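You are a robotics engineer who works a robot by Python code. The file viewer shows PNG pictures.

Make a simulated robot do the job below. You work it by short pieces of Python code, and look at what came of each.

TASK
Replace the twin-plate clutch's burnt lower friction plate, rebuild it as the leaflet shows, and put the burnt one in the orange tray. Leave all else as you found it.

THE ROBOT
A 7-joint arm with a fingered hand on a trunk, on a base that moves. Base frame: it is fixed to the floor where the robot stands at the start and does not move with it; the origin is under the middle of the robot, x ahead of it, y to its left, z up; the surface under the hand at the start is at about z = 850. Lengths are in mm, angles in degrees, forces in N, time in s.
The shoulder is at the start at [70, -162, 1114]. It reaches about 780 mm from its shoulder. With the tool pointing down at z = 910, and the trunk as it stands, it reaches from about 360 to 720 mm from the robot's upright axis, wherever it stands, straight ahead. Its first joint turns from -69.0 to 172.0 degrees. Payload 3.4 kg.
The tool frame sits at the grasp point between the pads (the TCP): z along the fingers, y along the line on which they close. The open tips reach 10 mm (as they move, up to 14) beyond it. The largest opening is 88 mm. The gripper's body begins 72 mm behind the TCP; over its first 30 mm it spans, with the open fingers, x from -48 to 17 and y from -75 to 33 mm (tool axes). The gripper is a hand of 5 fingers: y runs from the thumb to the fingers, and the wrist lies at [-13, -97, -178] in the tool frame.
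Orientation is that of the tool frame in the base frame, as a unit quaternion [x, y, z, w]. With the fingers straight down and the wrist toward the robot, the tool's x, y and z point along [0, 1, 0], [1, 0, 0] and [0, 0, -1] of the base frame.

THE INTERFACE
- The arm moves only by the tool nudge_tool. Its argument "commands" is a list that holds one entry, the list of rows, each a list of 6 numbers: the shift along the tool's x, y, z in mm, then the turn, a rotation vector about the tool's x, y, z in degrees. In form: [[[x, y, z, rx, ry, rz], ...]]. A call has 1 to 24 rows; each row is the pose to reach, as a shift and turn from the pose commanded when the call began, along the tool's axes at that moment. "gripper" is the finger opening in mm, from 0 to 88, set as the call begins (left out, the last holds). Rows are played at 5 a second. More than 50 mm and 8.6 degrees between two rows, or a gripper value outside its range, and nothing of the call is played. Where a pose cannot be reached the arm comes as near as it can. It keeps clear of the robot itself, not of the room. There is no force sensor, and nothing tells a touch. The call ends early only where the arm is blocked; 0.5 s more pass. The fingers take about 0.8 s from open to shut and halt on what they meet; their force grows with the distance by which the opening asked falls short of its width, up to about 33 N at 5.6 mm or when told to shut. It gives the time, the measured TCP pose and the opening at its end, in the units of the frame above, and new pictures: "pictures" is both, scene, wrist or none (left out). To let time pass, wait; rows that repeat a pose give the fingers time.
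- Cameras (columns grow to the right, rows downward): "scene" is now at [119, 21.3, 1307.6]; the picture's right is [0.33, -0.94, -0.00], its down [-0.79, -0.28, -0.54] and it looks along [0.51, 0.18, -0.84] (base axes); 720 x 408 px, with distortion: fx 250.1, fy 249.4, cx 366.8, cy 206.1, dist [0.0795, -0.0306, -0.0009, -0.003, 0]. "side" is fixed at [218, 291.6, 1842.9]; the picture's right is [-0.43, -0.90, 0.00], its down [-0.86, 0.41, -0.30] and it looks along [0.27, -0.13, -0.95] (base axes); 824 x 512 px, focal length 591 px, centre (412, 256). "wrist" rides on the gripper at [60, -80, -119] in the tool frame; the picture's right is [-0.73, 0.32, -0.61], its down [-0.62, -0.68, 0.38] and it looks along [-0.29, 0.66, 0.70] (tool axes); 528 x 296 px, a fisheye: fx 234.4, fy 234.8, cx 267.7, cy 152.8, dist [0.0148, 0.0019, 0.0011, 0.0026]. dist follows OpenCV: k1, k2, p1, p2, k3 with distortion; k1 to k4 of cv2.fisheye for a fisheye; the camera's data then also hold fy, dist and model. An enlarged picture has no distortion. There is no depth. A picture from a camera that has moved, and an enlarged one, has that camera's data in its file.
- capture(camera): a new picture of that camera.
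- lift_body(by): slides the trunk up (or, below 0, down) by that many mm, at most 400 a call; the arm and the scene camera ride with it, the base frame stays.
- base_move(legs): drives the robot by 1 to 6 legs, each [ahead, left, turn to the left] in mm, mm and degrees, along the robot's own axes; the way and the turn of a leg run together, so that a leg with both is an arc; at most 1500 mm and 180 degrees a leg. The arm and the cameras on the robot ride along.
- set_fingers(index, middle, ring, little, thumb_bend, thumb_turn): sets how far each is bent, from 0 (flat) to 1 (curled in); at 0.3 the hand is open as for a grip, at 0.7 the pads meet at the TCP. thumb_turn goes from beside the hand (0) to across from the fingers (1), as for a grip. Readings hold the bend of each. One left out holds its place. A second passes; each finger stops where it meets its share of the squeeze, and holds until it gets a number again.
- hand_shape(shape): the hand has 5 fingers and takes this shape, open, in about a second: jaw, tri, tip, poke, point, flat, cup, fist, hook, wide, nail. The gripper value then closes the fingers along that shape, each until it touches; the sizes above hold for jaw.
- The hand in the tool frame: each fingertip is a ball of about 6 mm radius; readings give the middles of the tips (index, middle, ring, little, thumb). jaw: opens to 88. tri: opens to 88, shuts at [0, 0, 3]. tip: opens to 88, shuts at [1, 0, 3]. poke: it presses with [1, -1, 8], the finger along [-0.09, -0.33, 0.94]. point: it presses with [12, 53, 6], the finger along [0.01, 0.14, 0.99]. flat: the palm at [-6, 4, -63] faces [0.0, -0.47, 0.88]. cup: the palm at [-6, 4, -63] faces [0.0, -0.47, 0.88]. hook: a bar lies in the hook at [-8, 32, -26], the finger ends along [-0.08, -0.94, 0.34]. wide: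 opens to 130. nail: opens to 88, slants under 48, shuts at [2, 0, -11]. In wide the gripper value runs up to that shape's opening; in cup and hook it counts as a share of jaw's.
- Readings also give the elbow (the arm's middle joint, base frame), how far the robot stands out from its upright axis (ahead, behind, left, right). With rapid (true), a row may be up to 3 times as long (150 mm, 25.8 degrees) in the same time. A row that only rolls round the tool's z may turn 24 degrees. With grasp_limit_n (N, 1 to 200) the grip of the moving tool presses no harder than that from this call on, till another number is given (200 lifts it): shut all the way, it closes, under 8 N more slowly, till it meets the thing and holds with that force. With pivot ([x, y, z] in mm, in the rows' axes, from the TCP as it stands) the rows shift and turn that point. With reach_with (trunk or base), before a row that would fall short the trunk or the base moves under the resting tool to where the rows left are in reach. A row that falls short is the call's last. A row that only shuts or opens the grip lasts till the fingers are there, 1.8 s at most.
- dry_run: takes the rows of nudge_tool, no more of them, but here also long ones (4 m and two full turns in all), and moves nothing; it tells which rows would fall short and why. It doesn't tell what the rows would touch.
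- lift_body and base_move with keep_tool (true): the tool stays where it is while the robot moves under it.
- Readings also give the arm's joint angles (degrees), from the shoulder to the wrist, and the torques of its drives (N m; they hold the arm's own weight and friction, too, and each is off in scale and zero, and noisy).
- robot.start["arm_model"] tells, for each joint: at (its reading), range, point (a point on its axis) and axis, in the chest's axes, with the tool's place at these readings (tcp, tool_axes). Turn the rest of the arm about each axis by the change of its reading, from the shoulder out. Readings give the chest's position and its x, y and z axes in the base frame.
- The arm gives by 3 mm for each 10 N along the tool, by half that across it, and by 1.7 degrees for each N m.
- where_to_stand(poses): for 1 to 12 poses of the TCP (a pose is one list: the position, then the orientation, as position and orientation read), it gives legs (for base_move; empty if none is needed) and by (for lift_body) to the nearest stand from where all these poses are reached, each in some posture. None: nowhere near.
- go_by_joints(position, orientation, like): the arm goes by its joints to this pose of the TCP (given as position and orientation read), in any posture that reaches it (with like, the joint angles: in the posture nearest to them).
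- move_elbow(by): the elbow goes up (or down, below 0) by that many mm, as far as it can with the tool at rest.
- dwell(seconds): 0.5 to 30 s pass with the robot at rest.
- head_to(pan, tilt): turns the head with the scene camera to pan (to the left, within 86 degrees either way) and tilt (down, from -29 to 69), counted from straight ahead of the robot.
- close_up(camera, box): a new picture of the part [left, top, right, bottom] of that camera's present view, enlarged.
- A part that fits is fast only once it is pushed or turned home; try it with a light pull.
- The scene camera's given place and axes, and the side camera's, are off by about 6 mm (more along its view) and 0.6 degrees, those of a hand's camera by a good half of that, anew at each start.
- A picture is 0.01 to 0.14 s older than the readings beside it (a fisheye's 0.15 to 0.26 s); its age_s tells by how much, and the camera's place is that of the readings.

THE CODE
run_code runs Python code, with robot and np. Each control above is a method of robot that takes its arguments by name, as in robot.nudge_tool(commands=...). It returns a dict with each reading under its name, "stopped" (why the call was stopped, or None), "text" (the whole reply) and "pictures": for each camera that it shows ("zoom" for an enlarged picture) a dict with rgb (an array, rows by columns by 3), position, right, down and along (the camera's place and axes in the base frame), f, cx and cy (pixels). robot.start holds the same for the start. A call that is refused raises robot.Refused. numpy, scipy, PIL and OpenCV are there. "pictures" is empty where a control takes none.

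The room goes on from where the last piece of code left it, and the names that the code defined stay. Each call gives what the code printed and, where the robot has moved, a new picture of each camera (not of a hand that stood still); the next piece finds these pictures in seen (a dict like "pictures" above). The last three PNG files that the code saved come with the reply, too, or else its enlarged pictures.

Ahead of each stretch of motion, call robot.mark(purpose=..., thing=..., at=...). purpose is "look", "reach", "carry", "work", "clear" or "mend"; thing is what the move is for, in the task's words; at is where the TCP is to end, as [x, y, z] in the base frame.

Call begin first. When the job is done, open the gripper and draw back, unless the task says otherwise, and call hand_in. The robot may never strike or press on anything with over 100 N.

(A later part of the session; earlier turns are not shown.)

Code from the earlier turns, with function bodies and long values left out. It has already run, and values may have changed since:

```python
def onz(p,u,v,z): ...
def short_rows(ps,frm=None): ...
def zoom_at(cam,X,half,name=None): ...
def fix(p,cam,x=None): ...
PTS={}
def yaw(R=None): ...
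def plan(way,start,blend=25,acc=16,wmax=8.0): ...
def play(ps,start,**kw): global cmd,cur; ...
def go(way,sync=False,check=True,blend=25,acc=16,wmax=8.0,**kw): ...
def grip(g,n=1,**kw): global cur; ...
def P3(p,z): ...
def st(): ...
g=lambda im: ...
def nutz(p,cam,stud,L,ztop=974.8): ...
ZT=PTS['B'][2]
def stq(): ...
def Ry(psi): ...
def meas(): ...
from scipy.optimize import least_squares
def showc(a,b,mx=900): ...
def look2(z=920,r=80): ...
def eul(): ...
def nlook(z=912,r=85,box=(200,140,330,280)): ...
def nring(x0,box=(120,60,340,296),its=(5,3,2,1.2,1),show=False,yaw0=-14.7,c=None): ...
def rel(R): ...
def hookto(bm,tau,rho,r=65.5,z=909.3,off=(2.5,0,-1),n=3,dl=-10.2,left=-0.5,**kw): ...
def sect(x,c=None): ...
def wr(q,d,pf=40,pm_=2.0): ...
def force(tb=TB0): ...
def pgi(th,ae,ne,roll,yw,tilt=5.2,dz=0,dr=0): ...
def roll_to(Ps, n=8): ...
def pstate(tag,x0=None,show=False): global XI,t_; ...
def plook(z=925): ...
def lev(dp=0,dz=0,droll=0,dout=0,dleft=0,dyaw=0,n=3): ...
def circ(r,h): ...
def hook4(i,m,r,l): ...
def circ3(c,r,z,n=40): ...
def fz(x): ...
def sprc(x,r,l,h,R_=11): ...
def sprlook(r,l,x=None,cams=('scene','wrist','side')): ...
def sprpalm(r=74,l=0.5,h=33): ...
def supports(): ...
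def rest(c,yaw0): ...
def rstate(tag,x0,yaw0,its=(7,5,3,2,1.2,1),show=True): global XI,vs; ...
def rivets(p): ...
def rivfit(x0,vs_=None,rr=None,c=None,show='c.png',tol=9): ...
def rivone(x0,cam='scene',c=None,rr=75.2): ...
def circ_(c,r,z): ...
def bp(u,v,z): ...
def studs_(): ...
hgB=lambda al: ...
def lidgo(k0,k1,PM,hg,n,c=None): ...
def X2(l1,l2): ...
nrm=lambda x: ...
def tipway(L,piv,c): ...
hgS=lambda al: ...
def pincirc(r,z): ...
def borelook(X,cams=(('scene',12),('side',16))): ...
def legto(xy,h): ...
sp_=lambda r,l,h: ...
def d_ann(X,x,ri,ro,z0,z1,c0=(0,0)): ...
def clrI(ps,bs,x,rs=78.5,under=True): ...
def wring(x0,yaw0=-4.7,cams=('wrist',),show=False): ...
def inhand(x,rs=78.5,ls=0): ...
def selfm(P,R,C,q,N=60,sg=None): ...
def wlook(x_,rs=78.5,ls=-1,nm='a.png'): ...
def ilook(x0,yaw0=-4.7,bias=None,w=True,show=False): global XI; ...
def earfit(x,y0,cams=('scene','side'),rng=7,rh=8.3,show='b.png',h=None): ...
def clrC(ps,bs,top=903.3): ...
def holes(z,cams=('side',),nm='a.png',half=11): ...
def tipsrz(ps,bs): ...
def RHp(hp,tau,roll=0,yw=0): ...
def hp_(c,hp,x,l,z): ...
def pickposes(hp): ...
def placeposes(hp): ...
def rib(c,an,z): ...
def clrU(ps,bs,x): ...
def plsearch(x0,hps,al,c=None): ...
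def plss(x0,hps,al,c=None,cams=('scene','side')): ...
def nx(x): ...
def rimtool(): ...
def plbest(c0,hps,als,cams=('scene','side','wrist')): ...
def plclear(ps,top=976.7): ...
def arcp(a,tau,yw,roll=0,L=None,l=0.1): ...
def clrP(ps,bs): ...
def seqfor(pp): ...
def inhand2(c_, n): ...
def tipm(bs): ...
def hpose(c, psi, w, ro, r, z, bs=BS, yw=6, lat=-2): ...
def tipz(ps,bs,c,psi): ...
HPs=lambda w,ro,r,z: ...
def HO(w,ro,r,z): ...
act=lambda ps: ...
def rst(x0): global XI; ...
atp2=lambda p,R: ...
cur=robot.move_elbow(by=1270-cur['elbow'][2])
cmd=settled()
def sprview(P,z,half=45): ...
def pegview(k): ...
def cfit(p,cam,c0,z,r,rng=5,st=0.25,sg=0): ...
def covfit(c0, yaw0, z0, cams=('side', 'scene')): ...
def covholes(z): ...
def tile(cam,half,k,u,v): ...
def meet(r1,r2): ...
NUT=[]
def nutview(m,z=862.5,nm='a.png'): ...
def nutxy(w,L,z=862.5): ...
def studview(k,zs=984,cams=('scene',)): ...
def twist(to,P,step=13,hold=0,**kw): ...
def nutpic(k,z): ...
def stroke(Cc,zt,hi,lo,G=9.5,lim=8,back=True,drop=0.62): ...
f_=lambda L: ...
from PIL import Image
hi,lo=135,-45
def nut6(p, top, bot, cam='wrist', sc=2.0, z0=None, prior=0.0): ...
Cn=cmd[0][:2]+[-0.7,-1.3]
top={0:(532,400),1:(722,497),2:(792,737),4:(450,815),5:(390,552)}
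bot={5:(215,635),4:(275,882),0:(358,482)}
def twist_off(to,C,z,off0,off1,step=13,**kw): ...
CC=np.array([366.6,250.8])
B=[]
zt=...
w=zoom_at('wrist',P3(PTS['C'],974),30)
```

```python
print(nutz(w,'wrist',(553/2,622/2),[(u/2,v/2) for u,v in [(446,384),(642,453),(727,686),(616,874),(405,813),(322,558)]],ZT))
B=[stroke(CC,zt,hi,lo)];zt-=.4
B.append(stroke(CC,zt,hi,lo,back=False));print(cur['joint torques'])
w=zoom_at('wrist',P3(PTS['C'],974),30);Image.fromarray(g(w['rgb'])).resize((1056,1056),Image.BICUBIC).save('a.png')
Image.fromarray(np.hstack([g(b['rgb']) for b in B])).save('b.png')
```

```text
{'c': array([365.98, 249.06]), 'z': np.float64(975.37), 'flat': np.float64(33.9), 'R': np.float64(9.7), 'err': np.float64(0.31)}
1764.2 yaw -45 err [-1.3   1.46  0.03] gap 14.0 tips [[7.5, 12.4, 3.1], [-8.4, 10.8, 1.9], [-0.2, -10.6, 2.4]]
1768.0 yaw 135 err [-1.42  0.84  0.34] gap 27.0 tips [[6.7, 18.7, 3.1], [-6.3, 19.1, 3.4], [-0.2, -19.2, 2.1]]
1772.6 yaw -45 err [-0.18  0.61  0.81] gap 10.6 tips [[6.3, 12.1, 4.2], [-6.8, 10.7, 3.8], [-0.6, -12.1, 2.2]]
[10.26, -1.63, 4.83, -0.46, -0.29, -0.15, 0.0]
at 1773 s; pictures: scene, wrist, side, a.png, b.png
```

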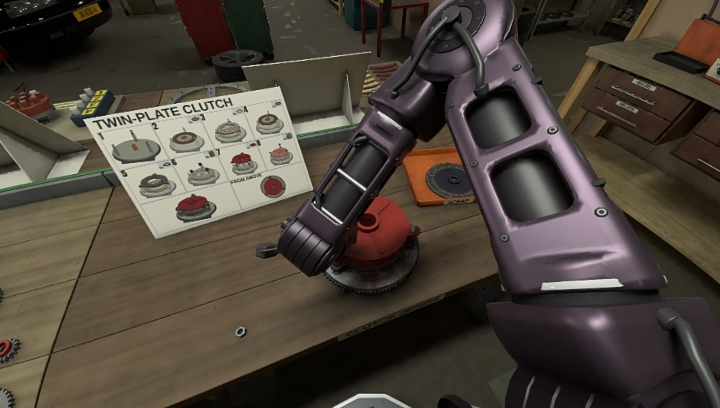

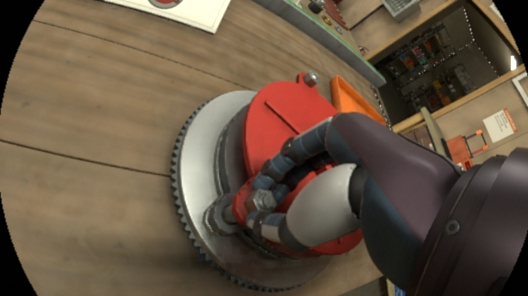

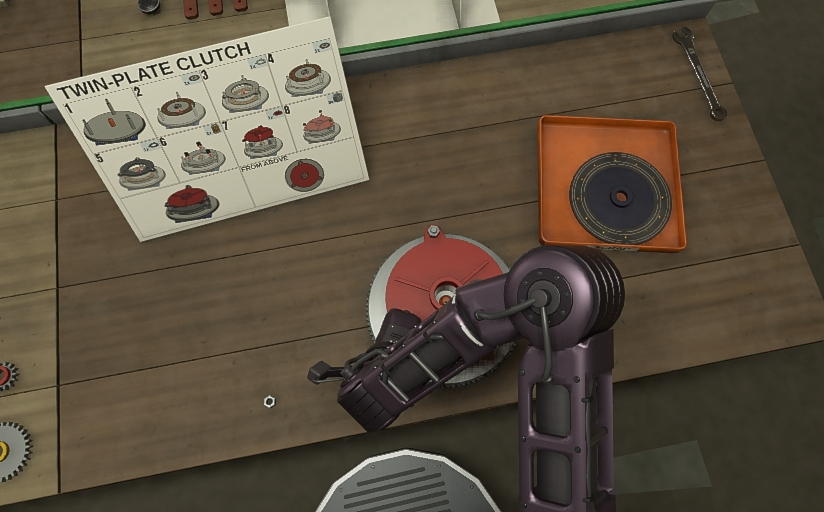

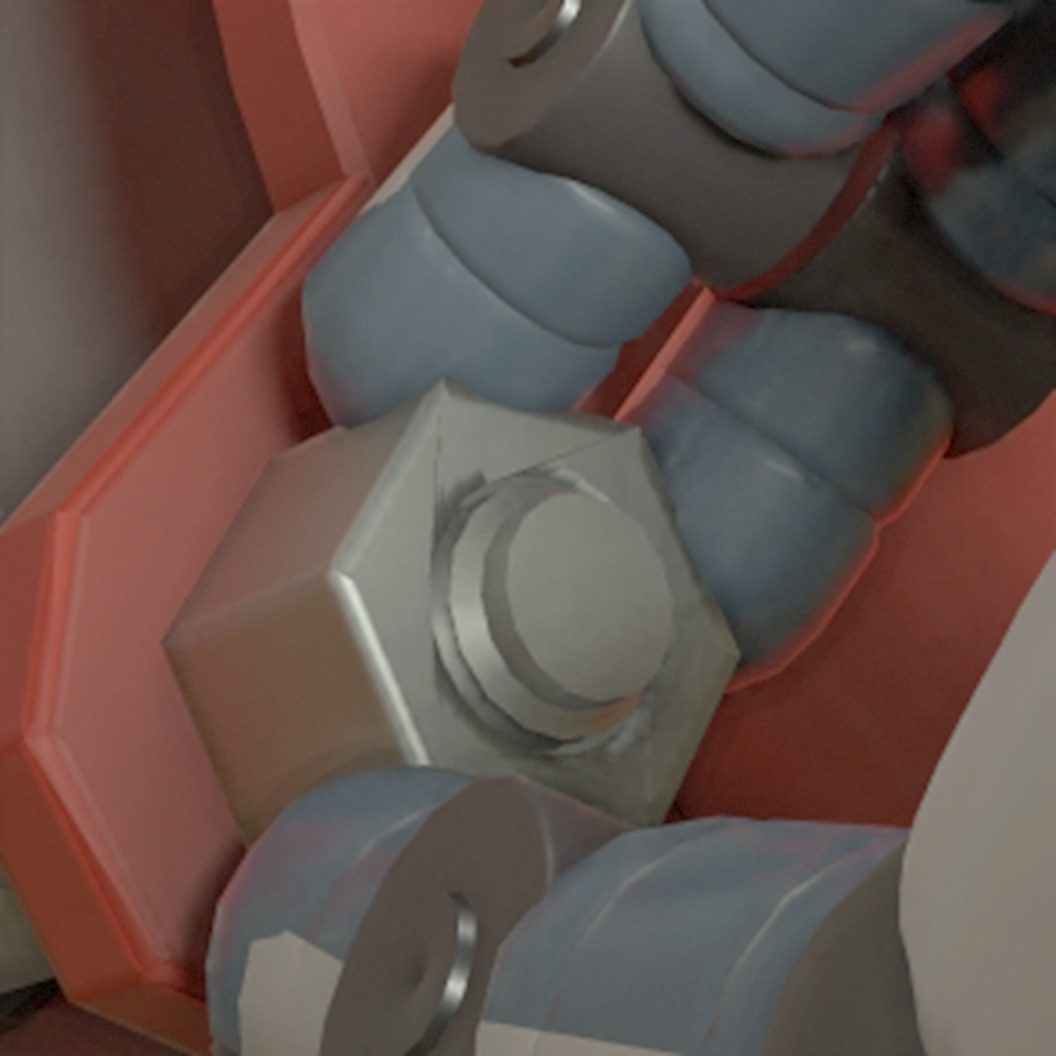

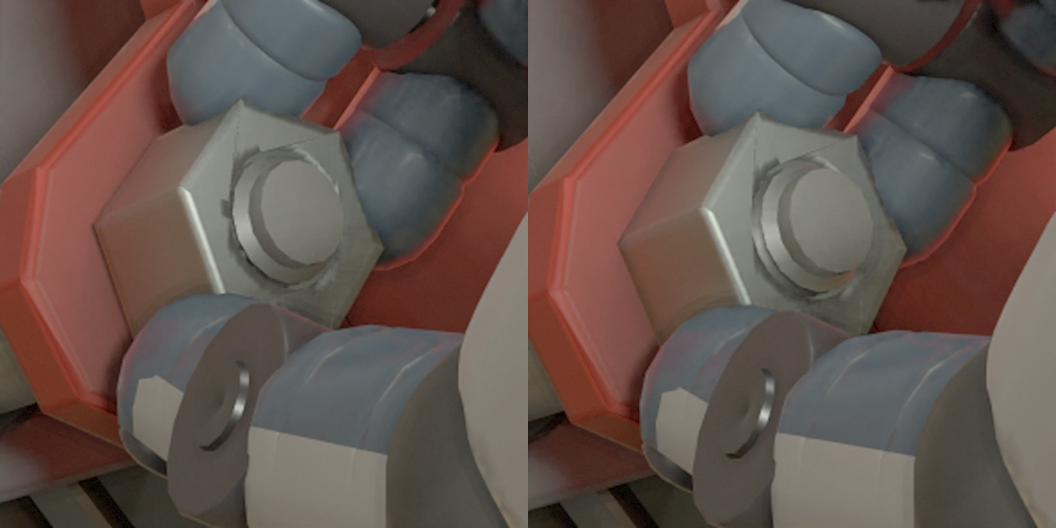

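```python
print(nutz(w,'wrist',(590/2,597/2),[(u/2,v/2) for u,v in [(445,378),(640,427),(741,654),(333,572)]],ZT))
twist(79,P3(CC,972.6),hold=1,step=22,gripper=26)
twist(-5,P3(CC,972.6),hold=3,step=8,gripper=7.0,grasp_limit_n=20);print(cur['joint torques'])
w=zoom_at('wrist',P3(PTS['C'],974),30);Image.fromarray(g(w['rgb'])).resize((1056,1056),Image.BICUBIC).save('a.png')
```

```text
{'c': array([366.98, 251.06]), 'z': np.float64(973.84), 'flat': np.float64(39.5), 'R': np.float64(9.89), 'err': np.float64(0.13)}
1776.0 yaw 79 err [-0.96  0.97  2.  ] gap 26.3 tips [[7.0, 19.0, 5.0], [-6.2, 19.4, 4.0], [-0.4, -19.6, 1.4]]
1780.1 yaw -5 err [-0.63  2.2   0.75] gap 10.1 tips [[6.8, 5.6, 2.0], [-6.3, 13.0, 3.0], [-1.1, -11.9, 1.9]]
[10.36, 0.13, 4.17, -1.16, -0.59, -1.13, -0.01]
at 1780 s; pictures: scene, wrist, side, a.png
```

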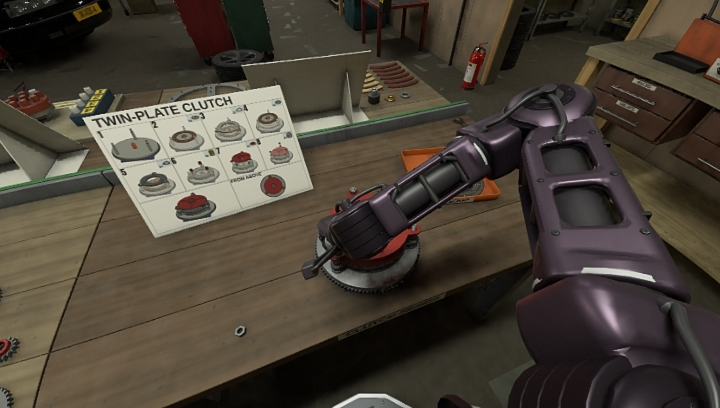

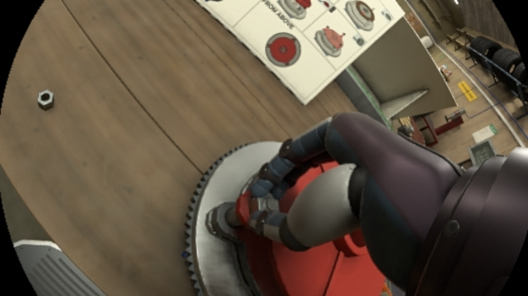

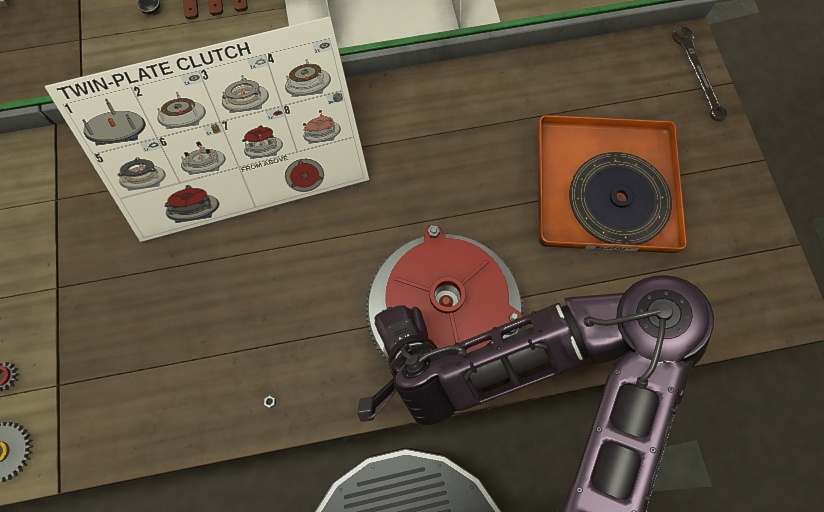

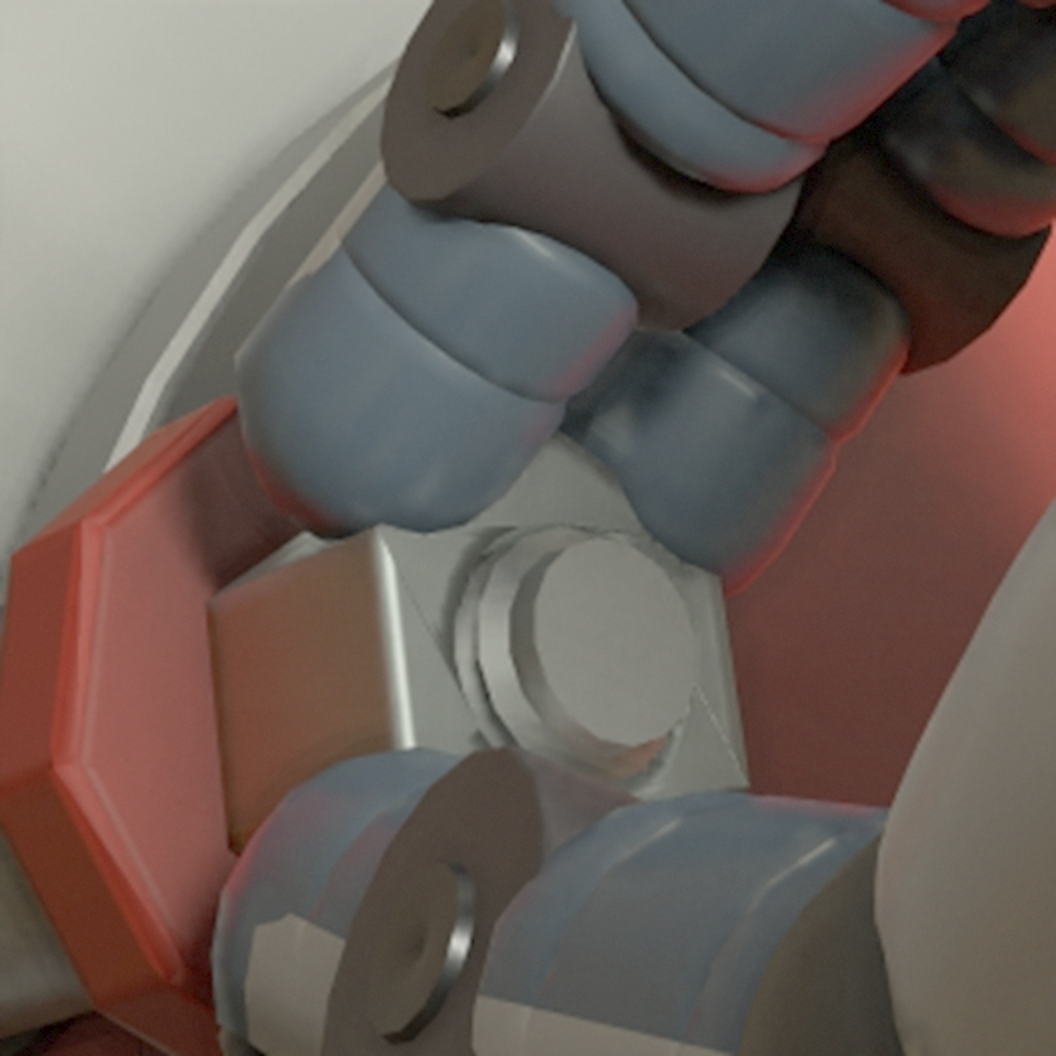

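```python
print(nutz(w,'wrist',(614/2,642/2),[(u/2,v/2) for u,v in [(380,525),(560,433),(720,570),(750,786)]],ZT))
print(nutz(w,'wrist',(614/2,642/2),[(u/2,v/2) for u,v in [(380,525),(720,570),(750,786)]],ZT))
print(cur['text'])
```

```text
{'c': array([365.77, 249.68]), 'z': np.float64(973.95), 'flat': np.float64(54.5), 'R': np.float64(9.44), 'err': np.float64(0.56)}
{'c': array([365.77, 249.68]), 'z': np.float64(973.77), 'flat': np.float64(55.3), 'R': np.float64(9.62), 'err': np.float64(0.6)}
time: 1780.1
position: [365.7, 255.0, 973.1]
orientation: [0.736, 0.677, 0.002, -0.001]
finger_gap: 10.1
shape: tri
bend: [0.7, 0.64, 1.0, 1.0, 0.65, 1.0]
fingertips: [[6.8, 5.6, 2.0], [-6.3, 13.0, 3.0], [-20.4, -3.8, -54.5], [-31.0, -5.0, -59.2], [-1.1, -11.9, 1.9]]
joint angles: [97.6, 41.9, -115.4, 138.4, 39.8, -75.0, 99.9]
joint torques: [10.36, 0.13, 4.17, -1.16, -0.59, -1.13, -0.01]
elbow: [214.1, 7.3, 1237.0]
joints allow a turn about the tool's z of: [100.0, -50.0]
trunk travel left (down, up): [-703.0, 237.0]
robot x, y, heading: [-15.0, 416.2, -13.1]
stands out: [456.0, 261.0, 261.0, 420.0]
chest position: [-16.2, 417.5, 1215.2]
chest axes: [[0.9738, -0.2276, -0.0005], [0.2276, 0.9738, 0.0005], [0.0004, -0.0006, 1.0]]
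head pan, tilt: [-21.9, 48.1]
at 1780 s; pictures: none, as the robot has not moved
```

```python
twist(-35,P3(CC+[0,-0.8],972.6),step=6,gripper=6.5,grasp_limit_n=22);print(cur['joint torques'])
w=zoom_at('wrist',P3(PTS['C'],974),30);Image.fromarray(g(w['rgb'])).resize((1056,1056),Image.BICUBIC).save('a.png')
```

```text
1781.9 yaw -35 err [-1.88  3.7   0.72] gap 8.9 tips [[7.8, 7.3, 3.4], [-8.5, 12.3, 2.8], [-2.9, -11.1, 2.0]]
[10.97, 0.74, 2.83, -1.33, -0.27, -1.0, 0.12]
at 1782 s; pictures: scene, wrist, side, a.png
```

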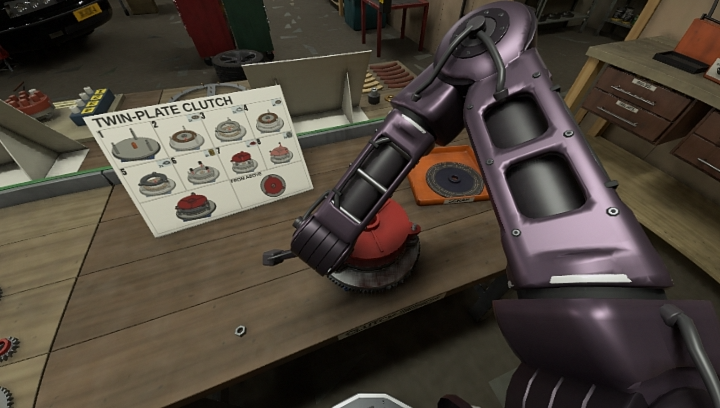

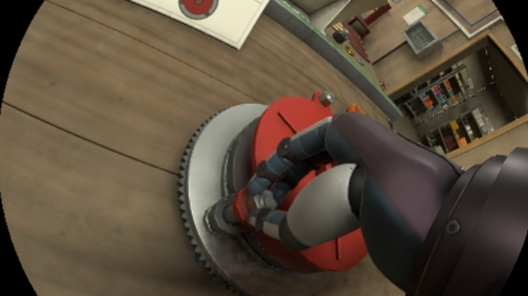

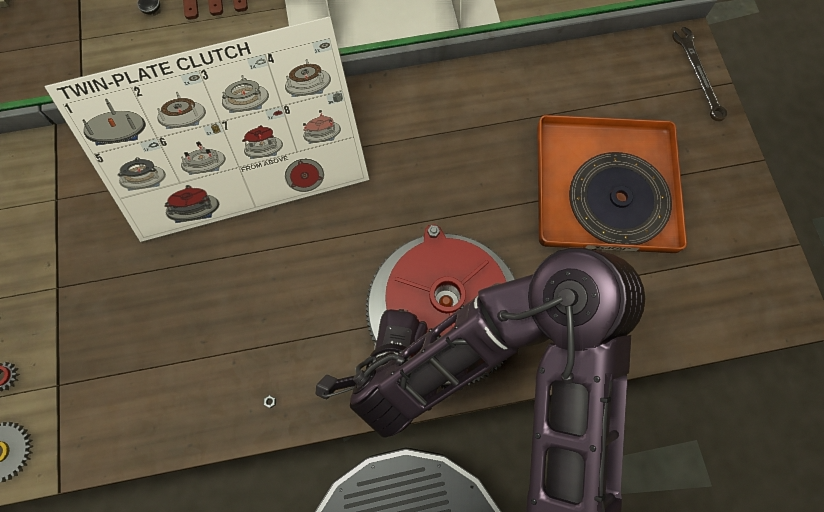

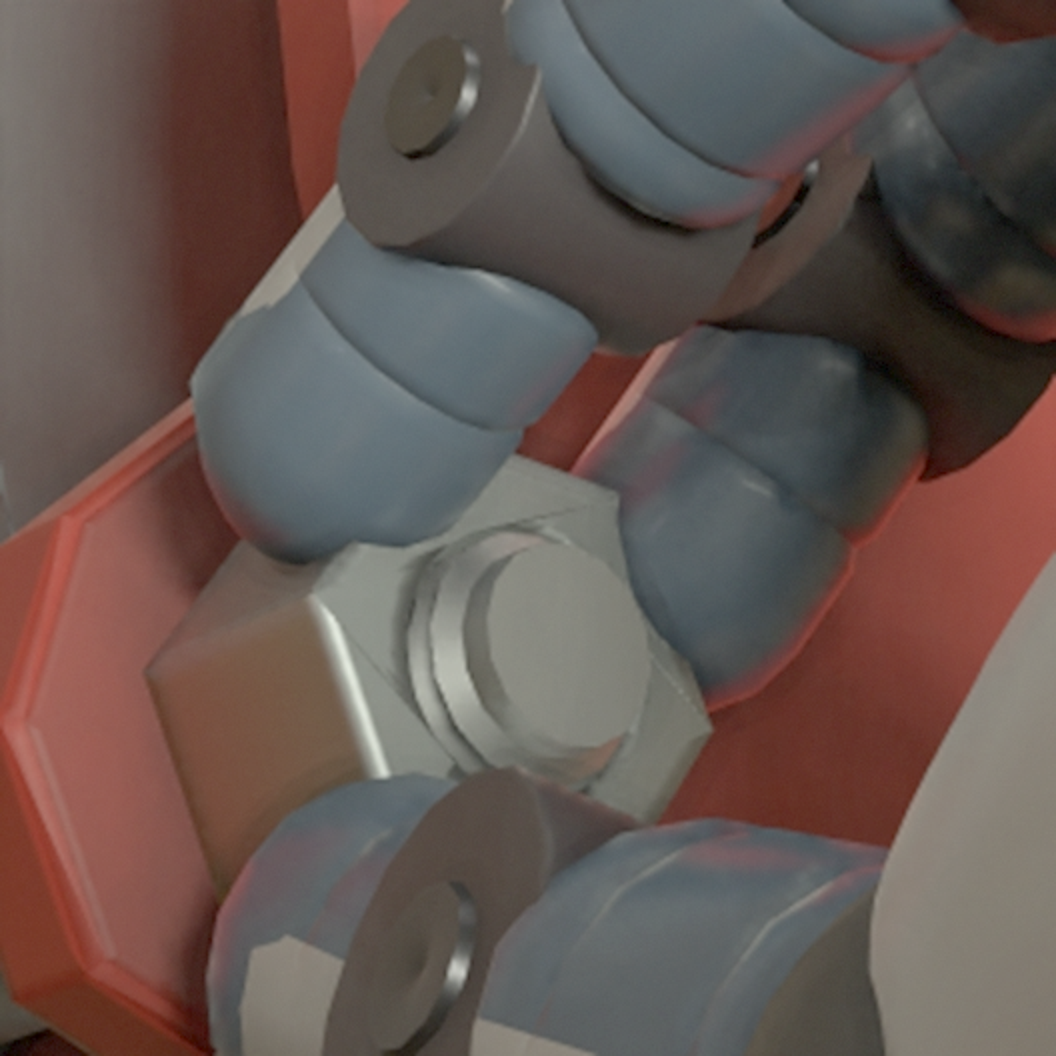

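```python
print(nutz(w,'wrist',(568/2,645/2),[(u/2,v/2) for u,v in [(307,597),(617,490),(714,730)]],ZT))
```

```text
{'c': array([365.52, 252.69]), 'z': np.float64(973.32), 'flat': np.float64(44.9), 'R': np.float64(9.96), 'err': np.float64(0.28)}
at 1782 s; pictures: none, as the robot has not moved
```

```python
m,psi=NUT[1];m=np.array(m);psi=float(psi)
robot.mark(purpose='reach',thing='third nut',at=[m[0],m[1],862])
way=[(P3(CC,1000),Ry(-35),14,10),(P3(CC+[5,70],1012),Ry(-20),40,35),(P3(m+[0,-25],960),Ry(psi-3),40,35),(P3(m,905),Ry(psi),30,10),(P3(m,884),Ry(psi),12)]
ps=[cmd]+plan(way,cmd,25,16,8.0);print(len(ps))
sh,t=short_rows(ps[::int(np.ceil(len(ps)/23))]+[ps[-1]],cmd);print(sh,t)
if not sh:
    play(ps,cmd,gripper=30,grasp_limit_n=8);st()
    w=nutview(m)
    cC=zoom_at('scene',P3(PTS['C'],972),9);Image.fromarray(g(cC['rgb'])).save('b.png')
    print(cur['elbow'],cur['fingertips'])
```

```text
14
[] every row is in reach
fingertips at the last pose, as now bent (base frame): [[386.0, 482.0, 880.0], [393.0, 466.0, 880.0], [379.0, 452.0, 938.0], [379.0, 442.0, 942.0], [369.0, 470.0, 881.0]]
t 1785.9 tcp [379.27 473.43 883.68] yaw 6.7 tilt [-0.26 -0.23] err [-2.4   1.13 -0.32] (end [-2.67  2.09 -0.4 ] ) gap 30.7 q [83.0, -2.5, -116.9, 110.7, 35.8, -77.6, 109.7] tq [11.32, -0.67, 5.26, 0.49, -0.35, -0.15, 0.04]
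[-2.54  1.61 -0.36]
[320.2, 213.9, 1168.8] [[7.3, 20.1, 3.6], [-8.4, 21.3, 3.0], [-21.6, -5.3, -46.5], [-29.8, -6.3, -52.4], [0.3, -22.1, 2.2]]
at 1786 s; pictures: scene, wrist, side, a.png, b.png
```

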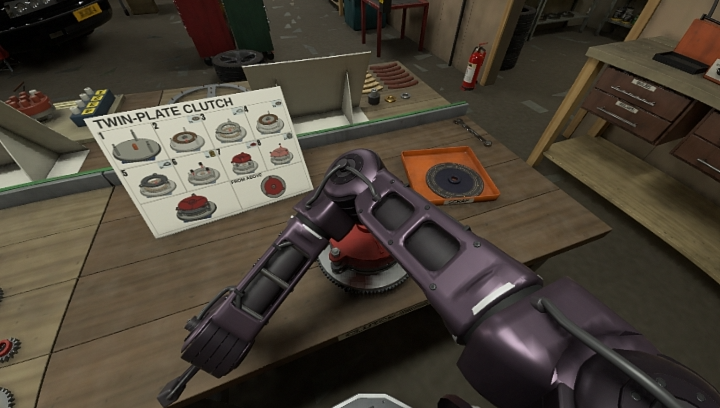

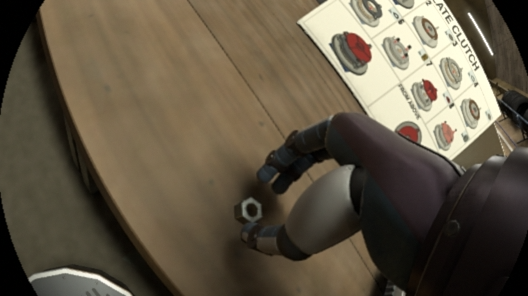

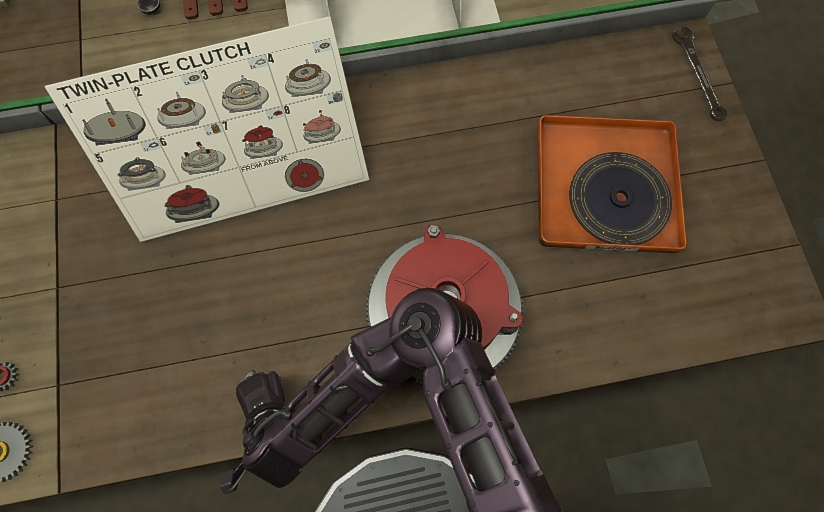

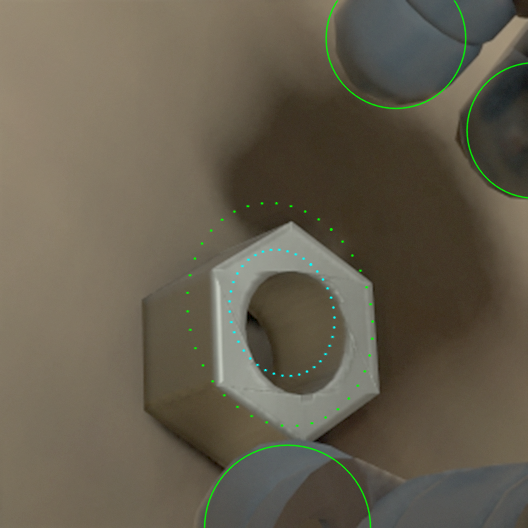

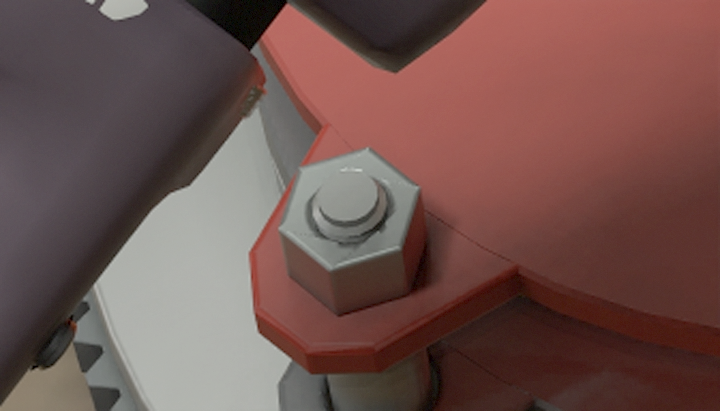

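```python
print(nutz(cC,'scene',(349,196),[(369,147),(420,186),(402,249),(330,270),(279,229),(300,167)],ZT))
m3,fl3=nutxy(w,[(292,222),(372,283),(380,392),(218,383),(214,269),(304,447)])
e=meas()[0]-cmd[0];print(e)
go([(P3(m3-0.7*e[:2],862.6),Ry(fl3),9)])
grip(9,2,grasp_limit_n=8)
w=zoom_at('wrist',P3(m3,862),30);Image.fromarray(g(w['rgb'])).resize((1056,1056),Image.BICUBIC).save('a.png');print(meas()[0],meas()[0]-cmd[0])
```

```text
{'c': array([367.29, 250.76]), 'z': np.float64(973.85), 'flat': np.float64(44.1), 'R': np.float64(9.74), 'err': np.float64(0.19)}
[381.3 470.1] 6.1 9.75
[-2.54  1.61 -0.36]
t 1786.9 tcp [382.99 471.18 862.77] yaw 6.1 tilt [-0.32 -0.1 ] err [-0.05  2.22  0.17] (end [-0.84  1.43 -0.7 ] ) gap 30.7 q [79.3, -1.7, -117.6, 108.4, 32.7, -77.1, 108.7] tq [10.55, -1.28, 5.17, 0.86, -0.33, -0.21, 0.03]
t 1788.3 tcp [382.84 471.27 862.55] yaw 6.1 tilt [-0.34 -0.1 ] err [-0.2   2.3  -0.05] (end [-0.94  1.53 -0.9 ] ) gap 12.3 q [79.3, -1.7, -117.6, 108.4, 32.6, -77.1, 108.7] tq [10.72, -1.5, 5.24, 0.65, -0.33, -0.14, -0.02]
tips [[7.3, 13.4, 3.8], [-8.5, 9.3, 2.3], [-20.6, -5.5, -51.6], [-29.8, -6.6, -56.1], [0.8, -12.6, 1.7]]
[382.47 470.88 862.12] [-0.57  1.92 -0.48]
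at 1788 s; pictures: scene, wrist, side, a.png
```

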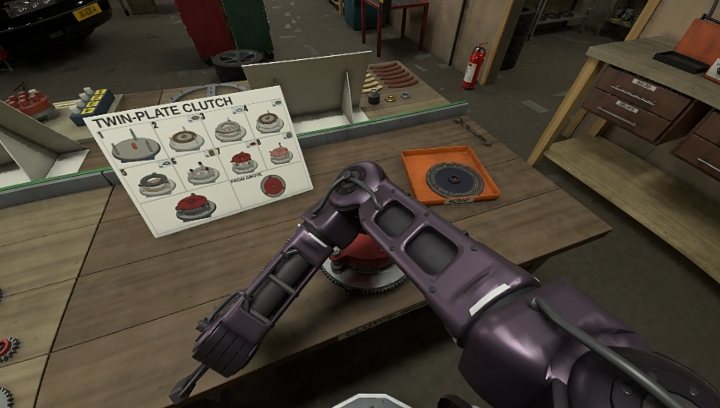

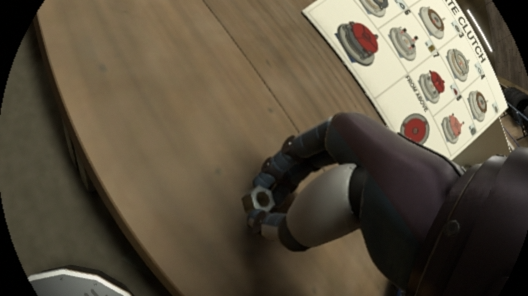

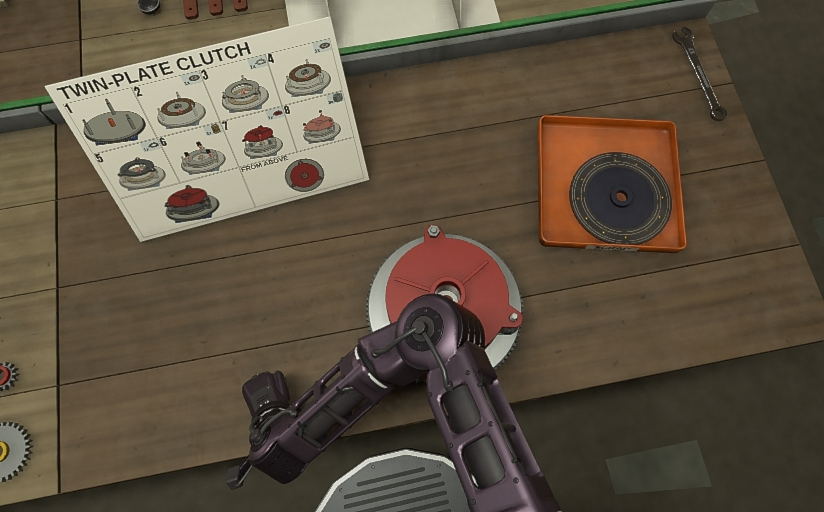

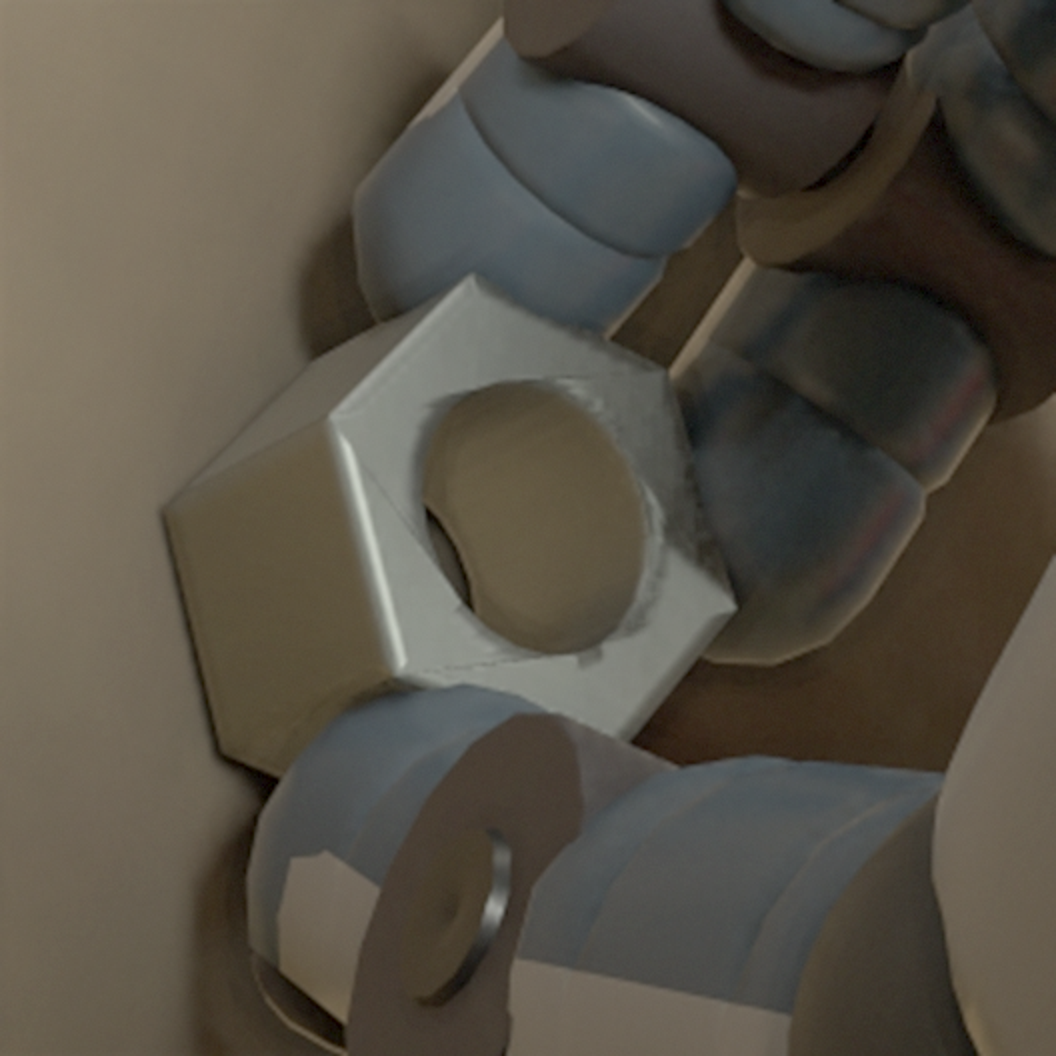

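```python
top={0:(472,273),1:(668,370),2:(738,608),4:(398,680),5:(328,418)};bot={5:(163,510),4:(217,757),0:(312,360)}
x,Rn=nut6(w,top,bot,z0=862.5,prior=3)
p0,R_=meas();offt=R_.T@(x[:3]-p0);print(offt)
hi,lo=133,-47
Cc=PTS['B'][:2]-(Ry(hi)@np.r_[offt[:2],0])[:2]
robot.mark(purpose='carry',thing='third nut',at=[Cc[0],Cc[1],975])
go([(P3(m3,890),Ry(fl3),12,10),(P3(m3+[-5,-40],1005),Ry(fl3+30),35,45),(P3(Cc+[5,45],1022),Ry(hi-15),40,22),(P3(Cc,997),Ry(hi),12)])
w=zoom_at('wrist',P3(PTS['B'],984),30);Image.fromarray(g(w['rgb'])).resize((1056,1056),Image.BICUBIC).save('a.png');print(meas()[0],meas()[0]-cmd[0],cur['fingertips'])
```

```text
top [383.03 474.3  863.87] axis [0.8 1.4] flat 18.2 bot [382.86 474.   851.88] tool [ 2.99  0.5  -1.33] err 4.1
[ 3.33  0.91 -1.76]
t 1793.4 tcp [320.91  77.3  997.29] yaw 133.0 tilt [-0.25 -0.19] err [-2.32  0.61  0.29] (end [-1.63  0.21 -1.2 ] ) gap 11.0 q [118.1, 47.2, -144.6, 89.9, 144.1, -80.6, -130.4] tq [10.4, -4.51, 4.03, -1.61, 0.36, -0.27, 0.05]
[321.26  77.1  996.54] [-1.97  0.41 -0.46] [[7.0, 13.0, 3.6], [-8.5, 9.3, 2.3], [-21.7, -4.4, -53.1], [-30.6, -4.1, -59.5], [0.3, -11.0, 2.1]]
at 1793 s; pictures: scene, wrist, side, a.png
```

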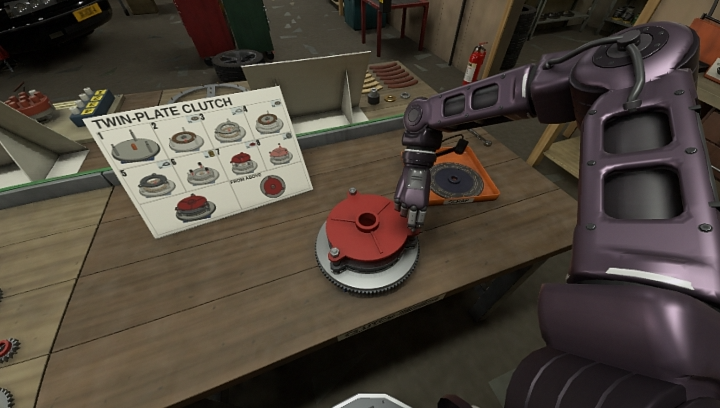

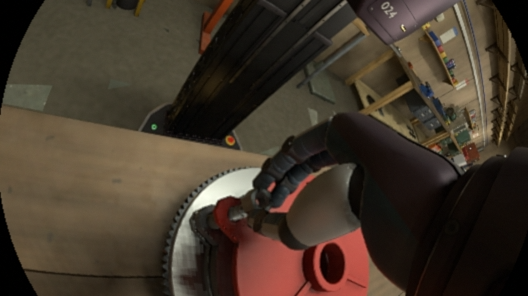

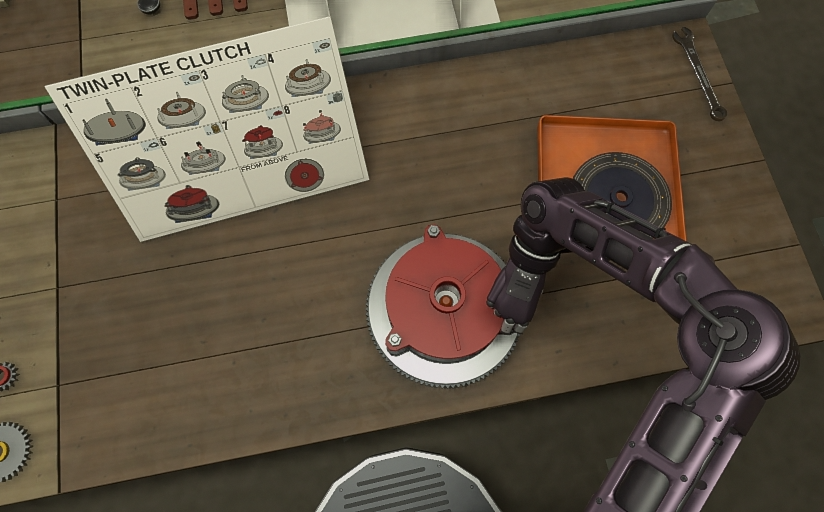

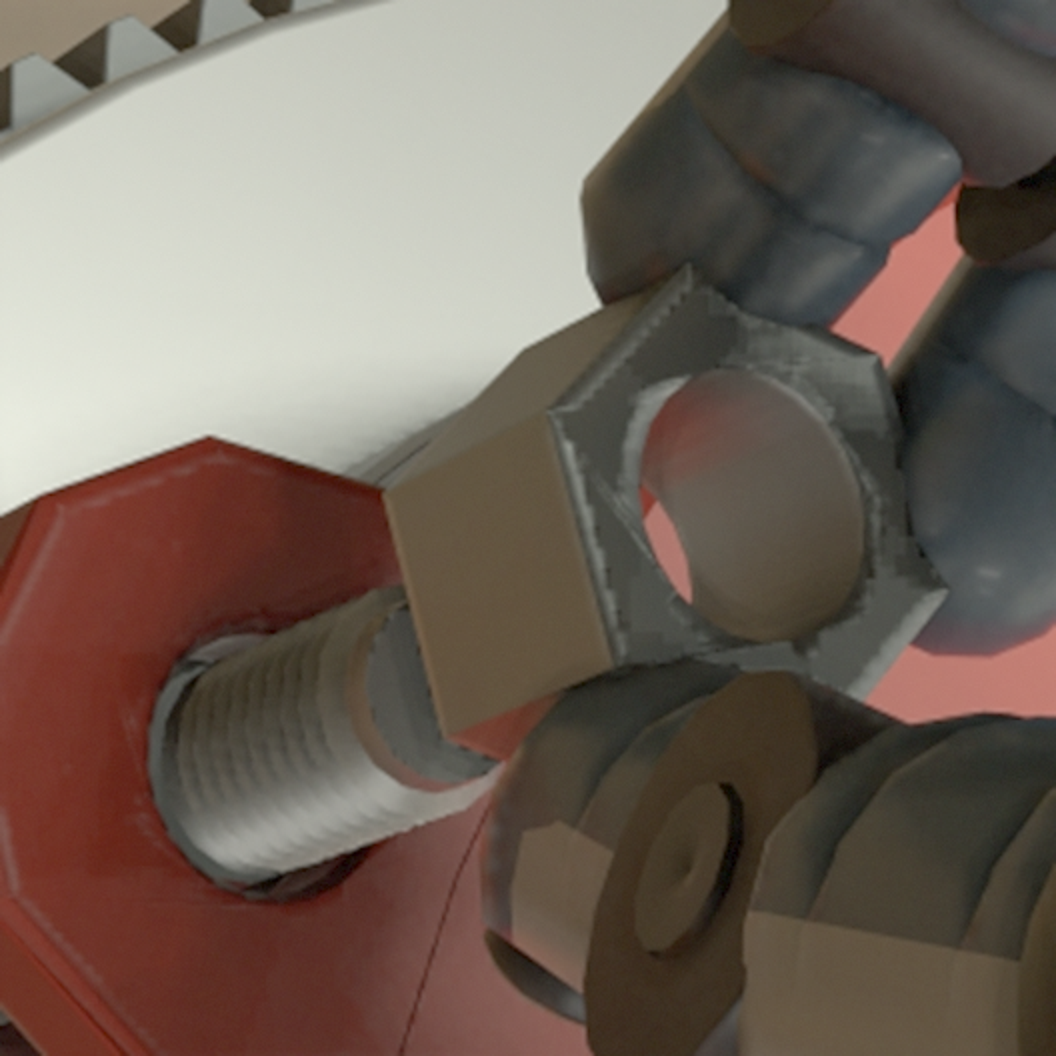

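```python
top={0:(688,263),1:(878,356),2:(948,592),4:(615,665),5:(548,410)};bot={5:(384,492),4:(445,738),0:(522,352)}
x,Rn=nut6(w,top,bot)
x,Rn=nut6(w,top,bot,z0=meas()[0][2]+1.0,prior=3)
q_=fix(w,'wrist')
H=np.array([onz(q_,u/2,v/2,962)[:2] for u,v in [(148,760),(160,690),(200,645),(245,630),(170,835),(220,885),(285,900),(340,880)]])
s=least_squares(lambda x:np.hypot(*(H-x[:2]).T)-x[2],[320,75,6]);print('hole',s.x,s.fun)
S_=np.array([onz(q_,u/2,v/2,976.7)[:2] for u,v in [(402,640),(395,690),(415,740)]]);print(S_)
print(PTS['B'],meas()[0],cmd[0])
```

```text
top [318.51  75.26 998.26] axis [-1.   0.5] flat 25.7 bot [318.72  75.15 986.26] tool [ 3.15  0.14 -0.95] err 1.2
top [318.48  75.56 997.86] axis [-1.   0.5] flat 25.7 bot [318.68  75.45 985.87] tool [ 2.97  0.38 -0.56] err 1.2
hole [320.95  73.44   6.09] [ 0.    0.11  0.02 -0.1  -0.03 -0.06 -0.04  0.09]
[[318.35  72.29]
 [320.24  71.23]
 [322.45  71.47]]
[320.18  75.08 976.71] [321.26  77.1  996.54] [323.23  76.69 997.  ]
at 1793 s; pictures: none, as the robot has not moved
```

```python
Cn=cmd[0][:2]+[1.8,-2.3]
go([(P3(Cn,992),Ry(hi),4,2),(P3(Cn,983.5),Ry(hi),4)])
w=zoom_at('wrist',P3(PTS['B'],978),30);Image.fromarray(g(w['rgb'])).resize((1056,1056),Image.BICUBIC).save('a.png');print(meas()[0],meas()[0]-cmd[0],cur['fingertips'])
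```

```text
t 1794.7 tcp [324.29  76.32 983.67] yaw 132.9 tilt [-0.32 -0.09] err [-0.74  1.93  0.17] (end [-1.33  2.41 -0.9 ] ) gap 10.7 q [115.1, 47.6, -142.3, 88.4, 142.6, -80.7, -130.3] tq [11.67, -2.95, 4.5, -1.24, 0.34, -0.27, 0.04]
[323.99  76.56 983.14] [-1.04  2.17 -0.36] [[7.4, 13.5, 4.2], [-7.7, 7.6, 1.4], [-21.7, -4.4, -53.1], [-30.6, -4.1, -59.5], [0.3, -11.0, 2.1]]
at 1795 s; pictures: scene, wrist, side, a.png
```

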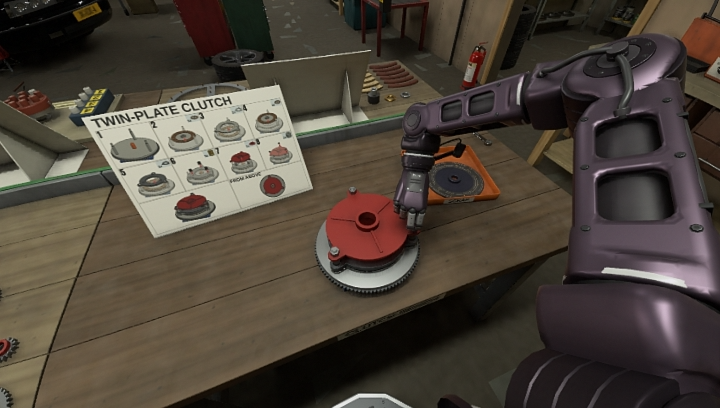

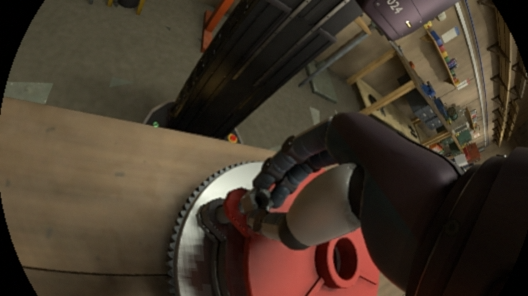

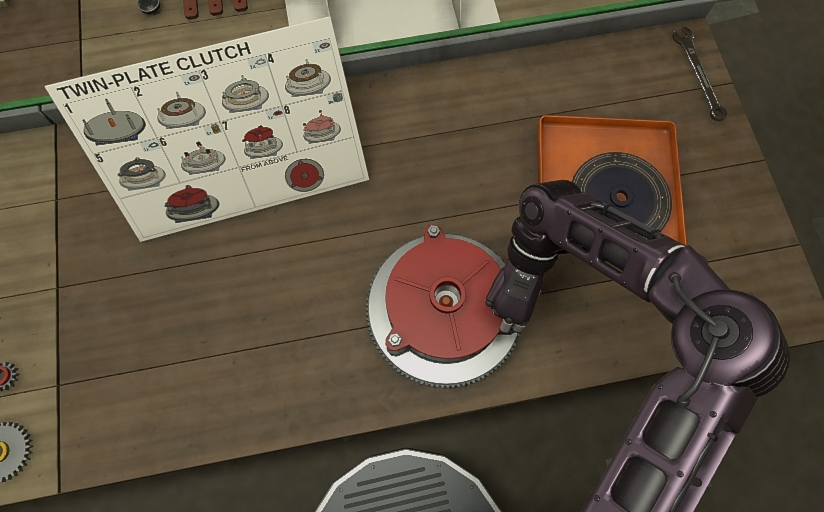

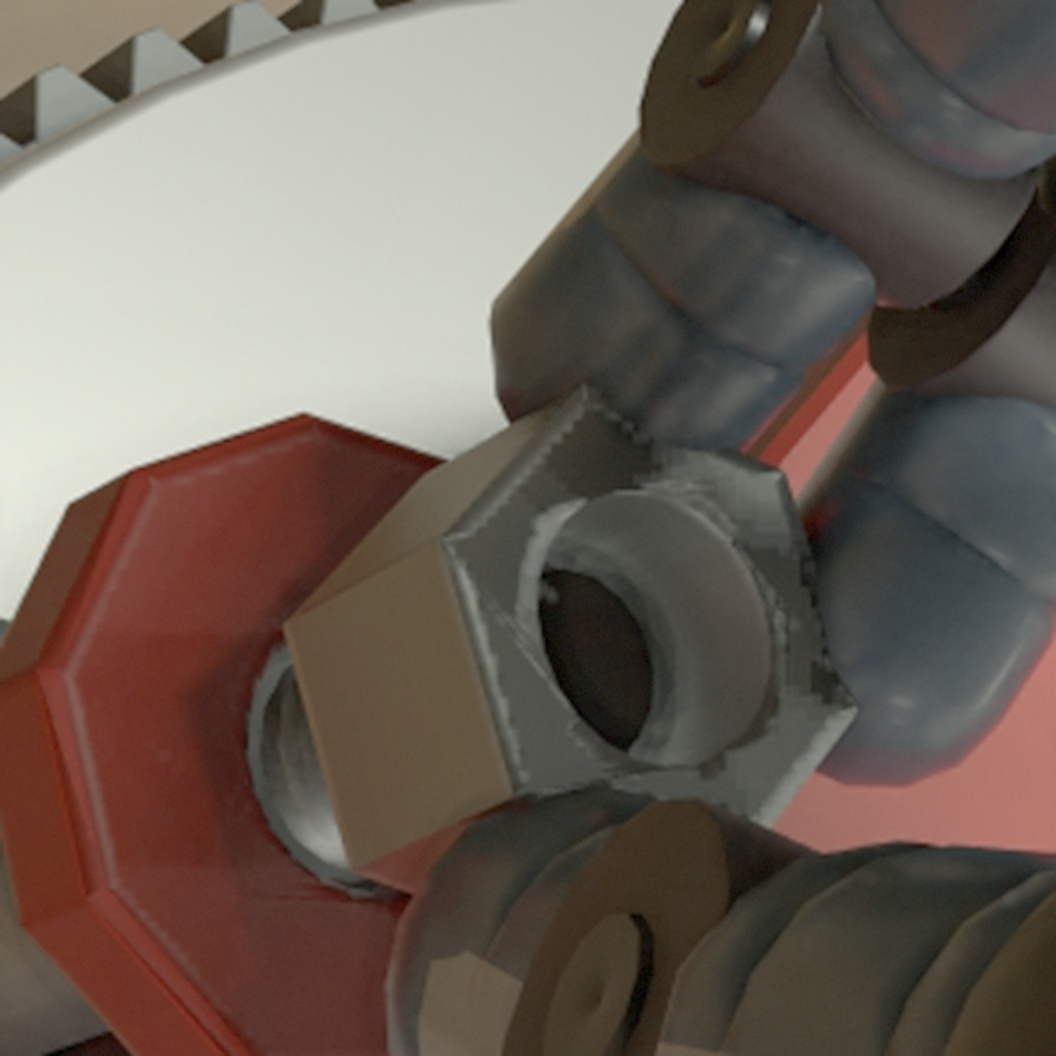

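```python
top={0:(584,383),1:(782,472),2:(860,708),4:(516,797),5:(442,540)};bot={5:(283,624),4:(350,868),0:(418,477)}
x,Rn=nut6(w,top,bot)
q_=fix(w,'wrist')
H=np.array([onz(q_,u/2,v/2,962)[:2] for u,v in [(246,750),(255,690),(280,645),(262,815),(310,875),(370,898)]])
s=least_squares(lambda x:np.hypot(*(H-x[:2]).T)-6.2,[320,75]);print('hole',s.x,s.fun)
if np.degrees(np.hypot(*Rn[:2,2]))<6:
    Cn=cmd[0][:2]-0.15*np.degrees(Rn[:2,2])
    go([(P3(Cn,975.6),Ry(hi),3)])
    w=zoom_at('wrist',P3(PTS['B'],975),30);Image.fromarray(g(w['rgb'])).resize((1056,1056),Image.BICUBIC).save('a.png');print(meas()[0],meas()[0]-cmd[0],cur['fingertips'])
```

```text
top [321.66  73.82 984.75] axis [-1.4 -0.8] flat 27.1 bot [321.96  73.97 972.75] tool [ 3.63 -0.04 -1.06] err 1.6
hole [321.81  75.37] [ 0.02 -0.06 -0.03  0.06  0.03 -0.1 ]
t 1795.9 tcp [323.64  76.29 978.37] yaw 132.9 tilt [-0.28 -0.21] err [-1.6   1.79  2.77] (end [-2.14  1.    1.5 ] ) gap 11.1 q [112.3, 48.7, -139.2, 88.2, 140.4, -80.9, -129.2] tq [10.74, -2.37, 3.51, -0.99, 0.09, -0.29, 0.0]
[323.37  75.89 977.73] [-1.87  1.39  2.13] [[7.4, 13.0, 3.5], [-7.7, 7.6, 1.4], [-21.7, -4.4, -53.1], [-30.6, -4.1, -59.5], [0.3, -11.0, 2.1]]
at 1796 s; pictures: scene, wrist, side, a.png
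```

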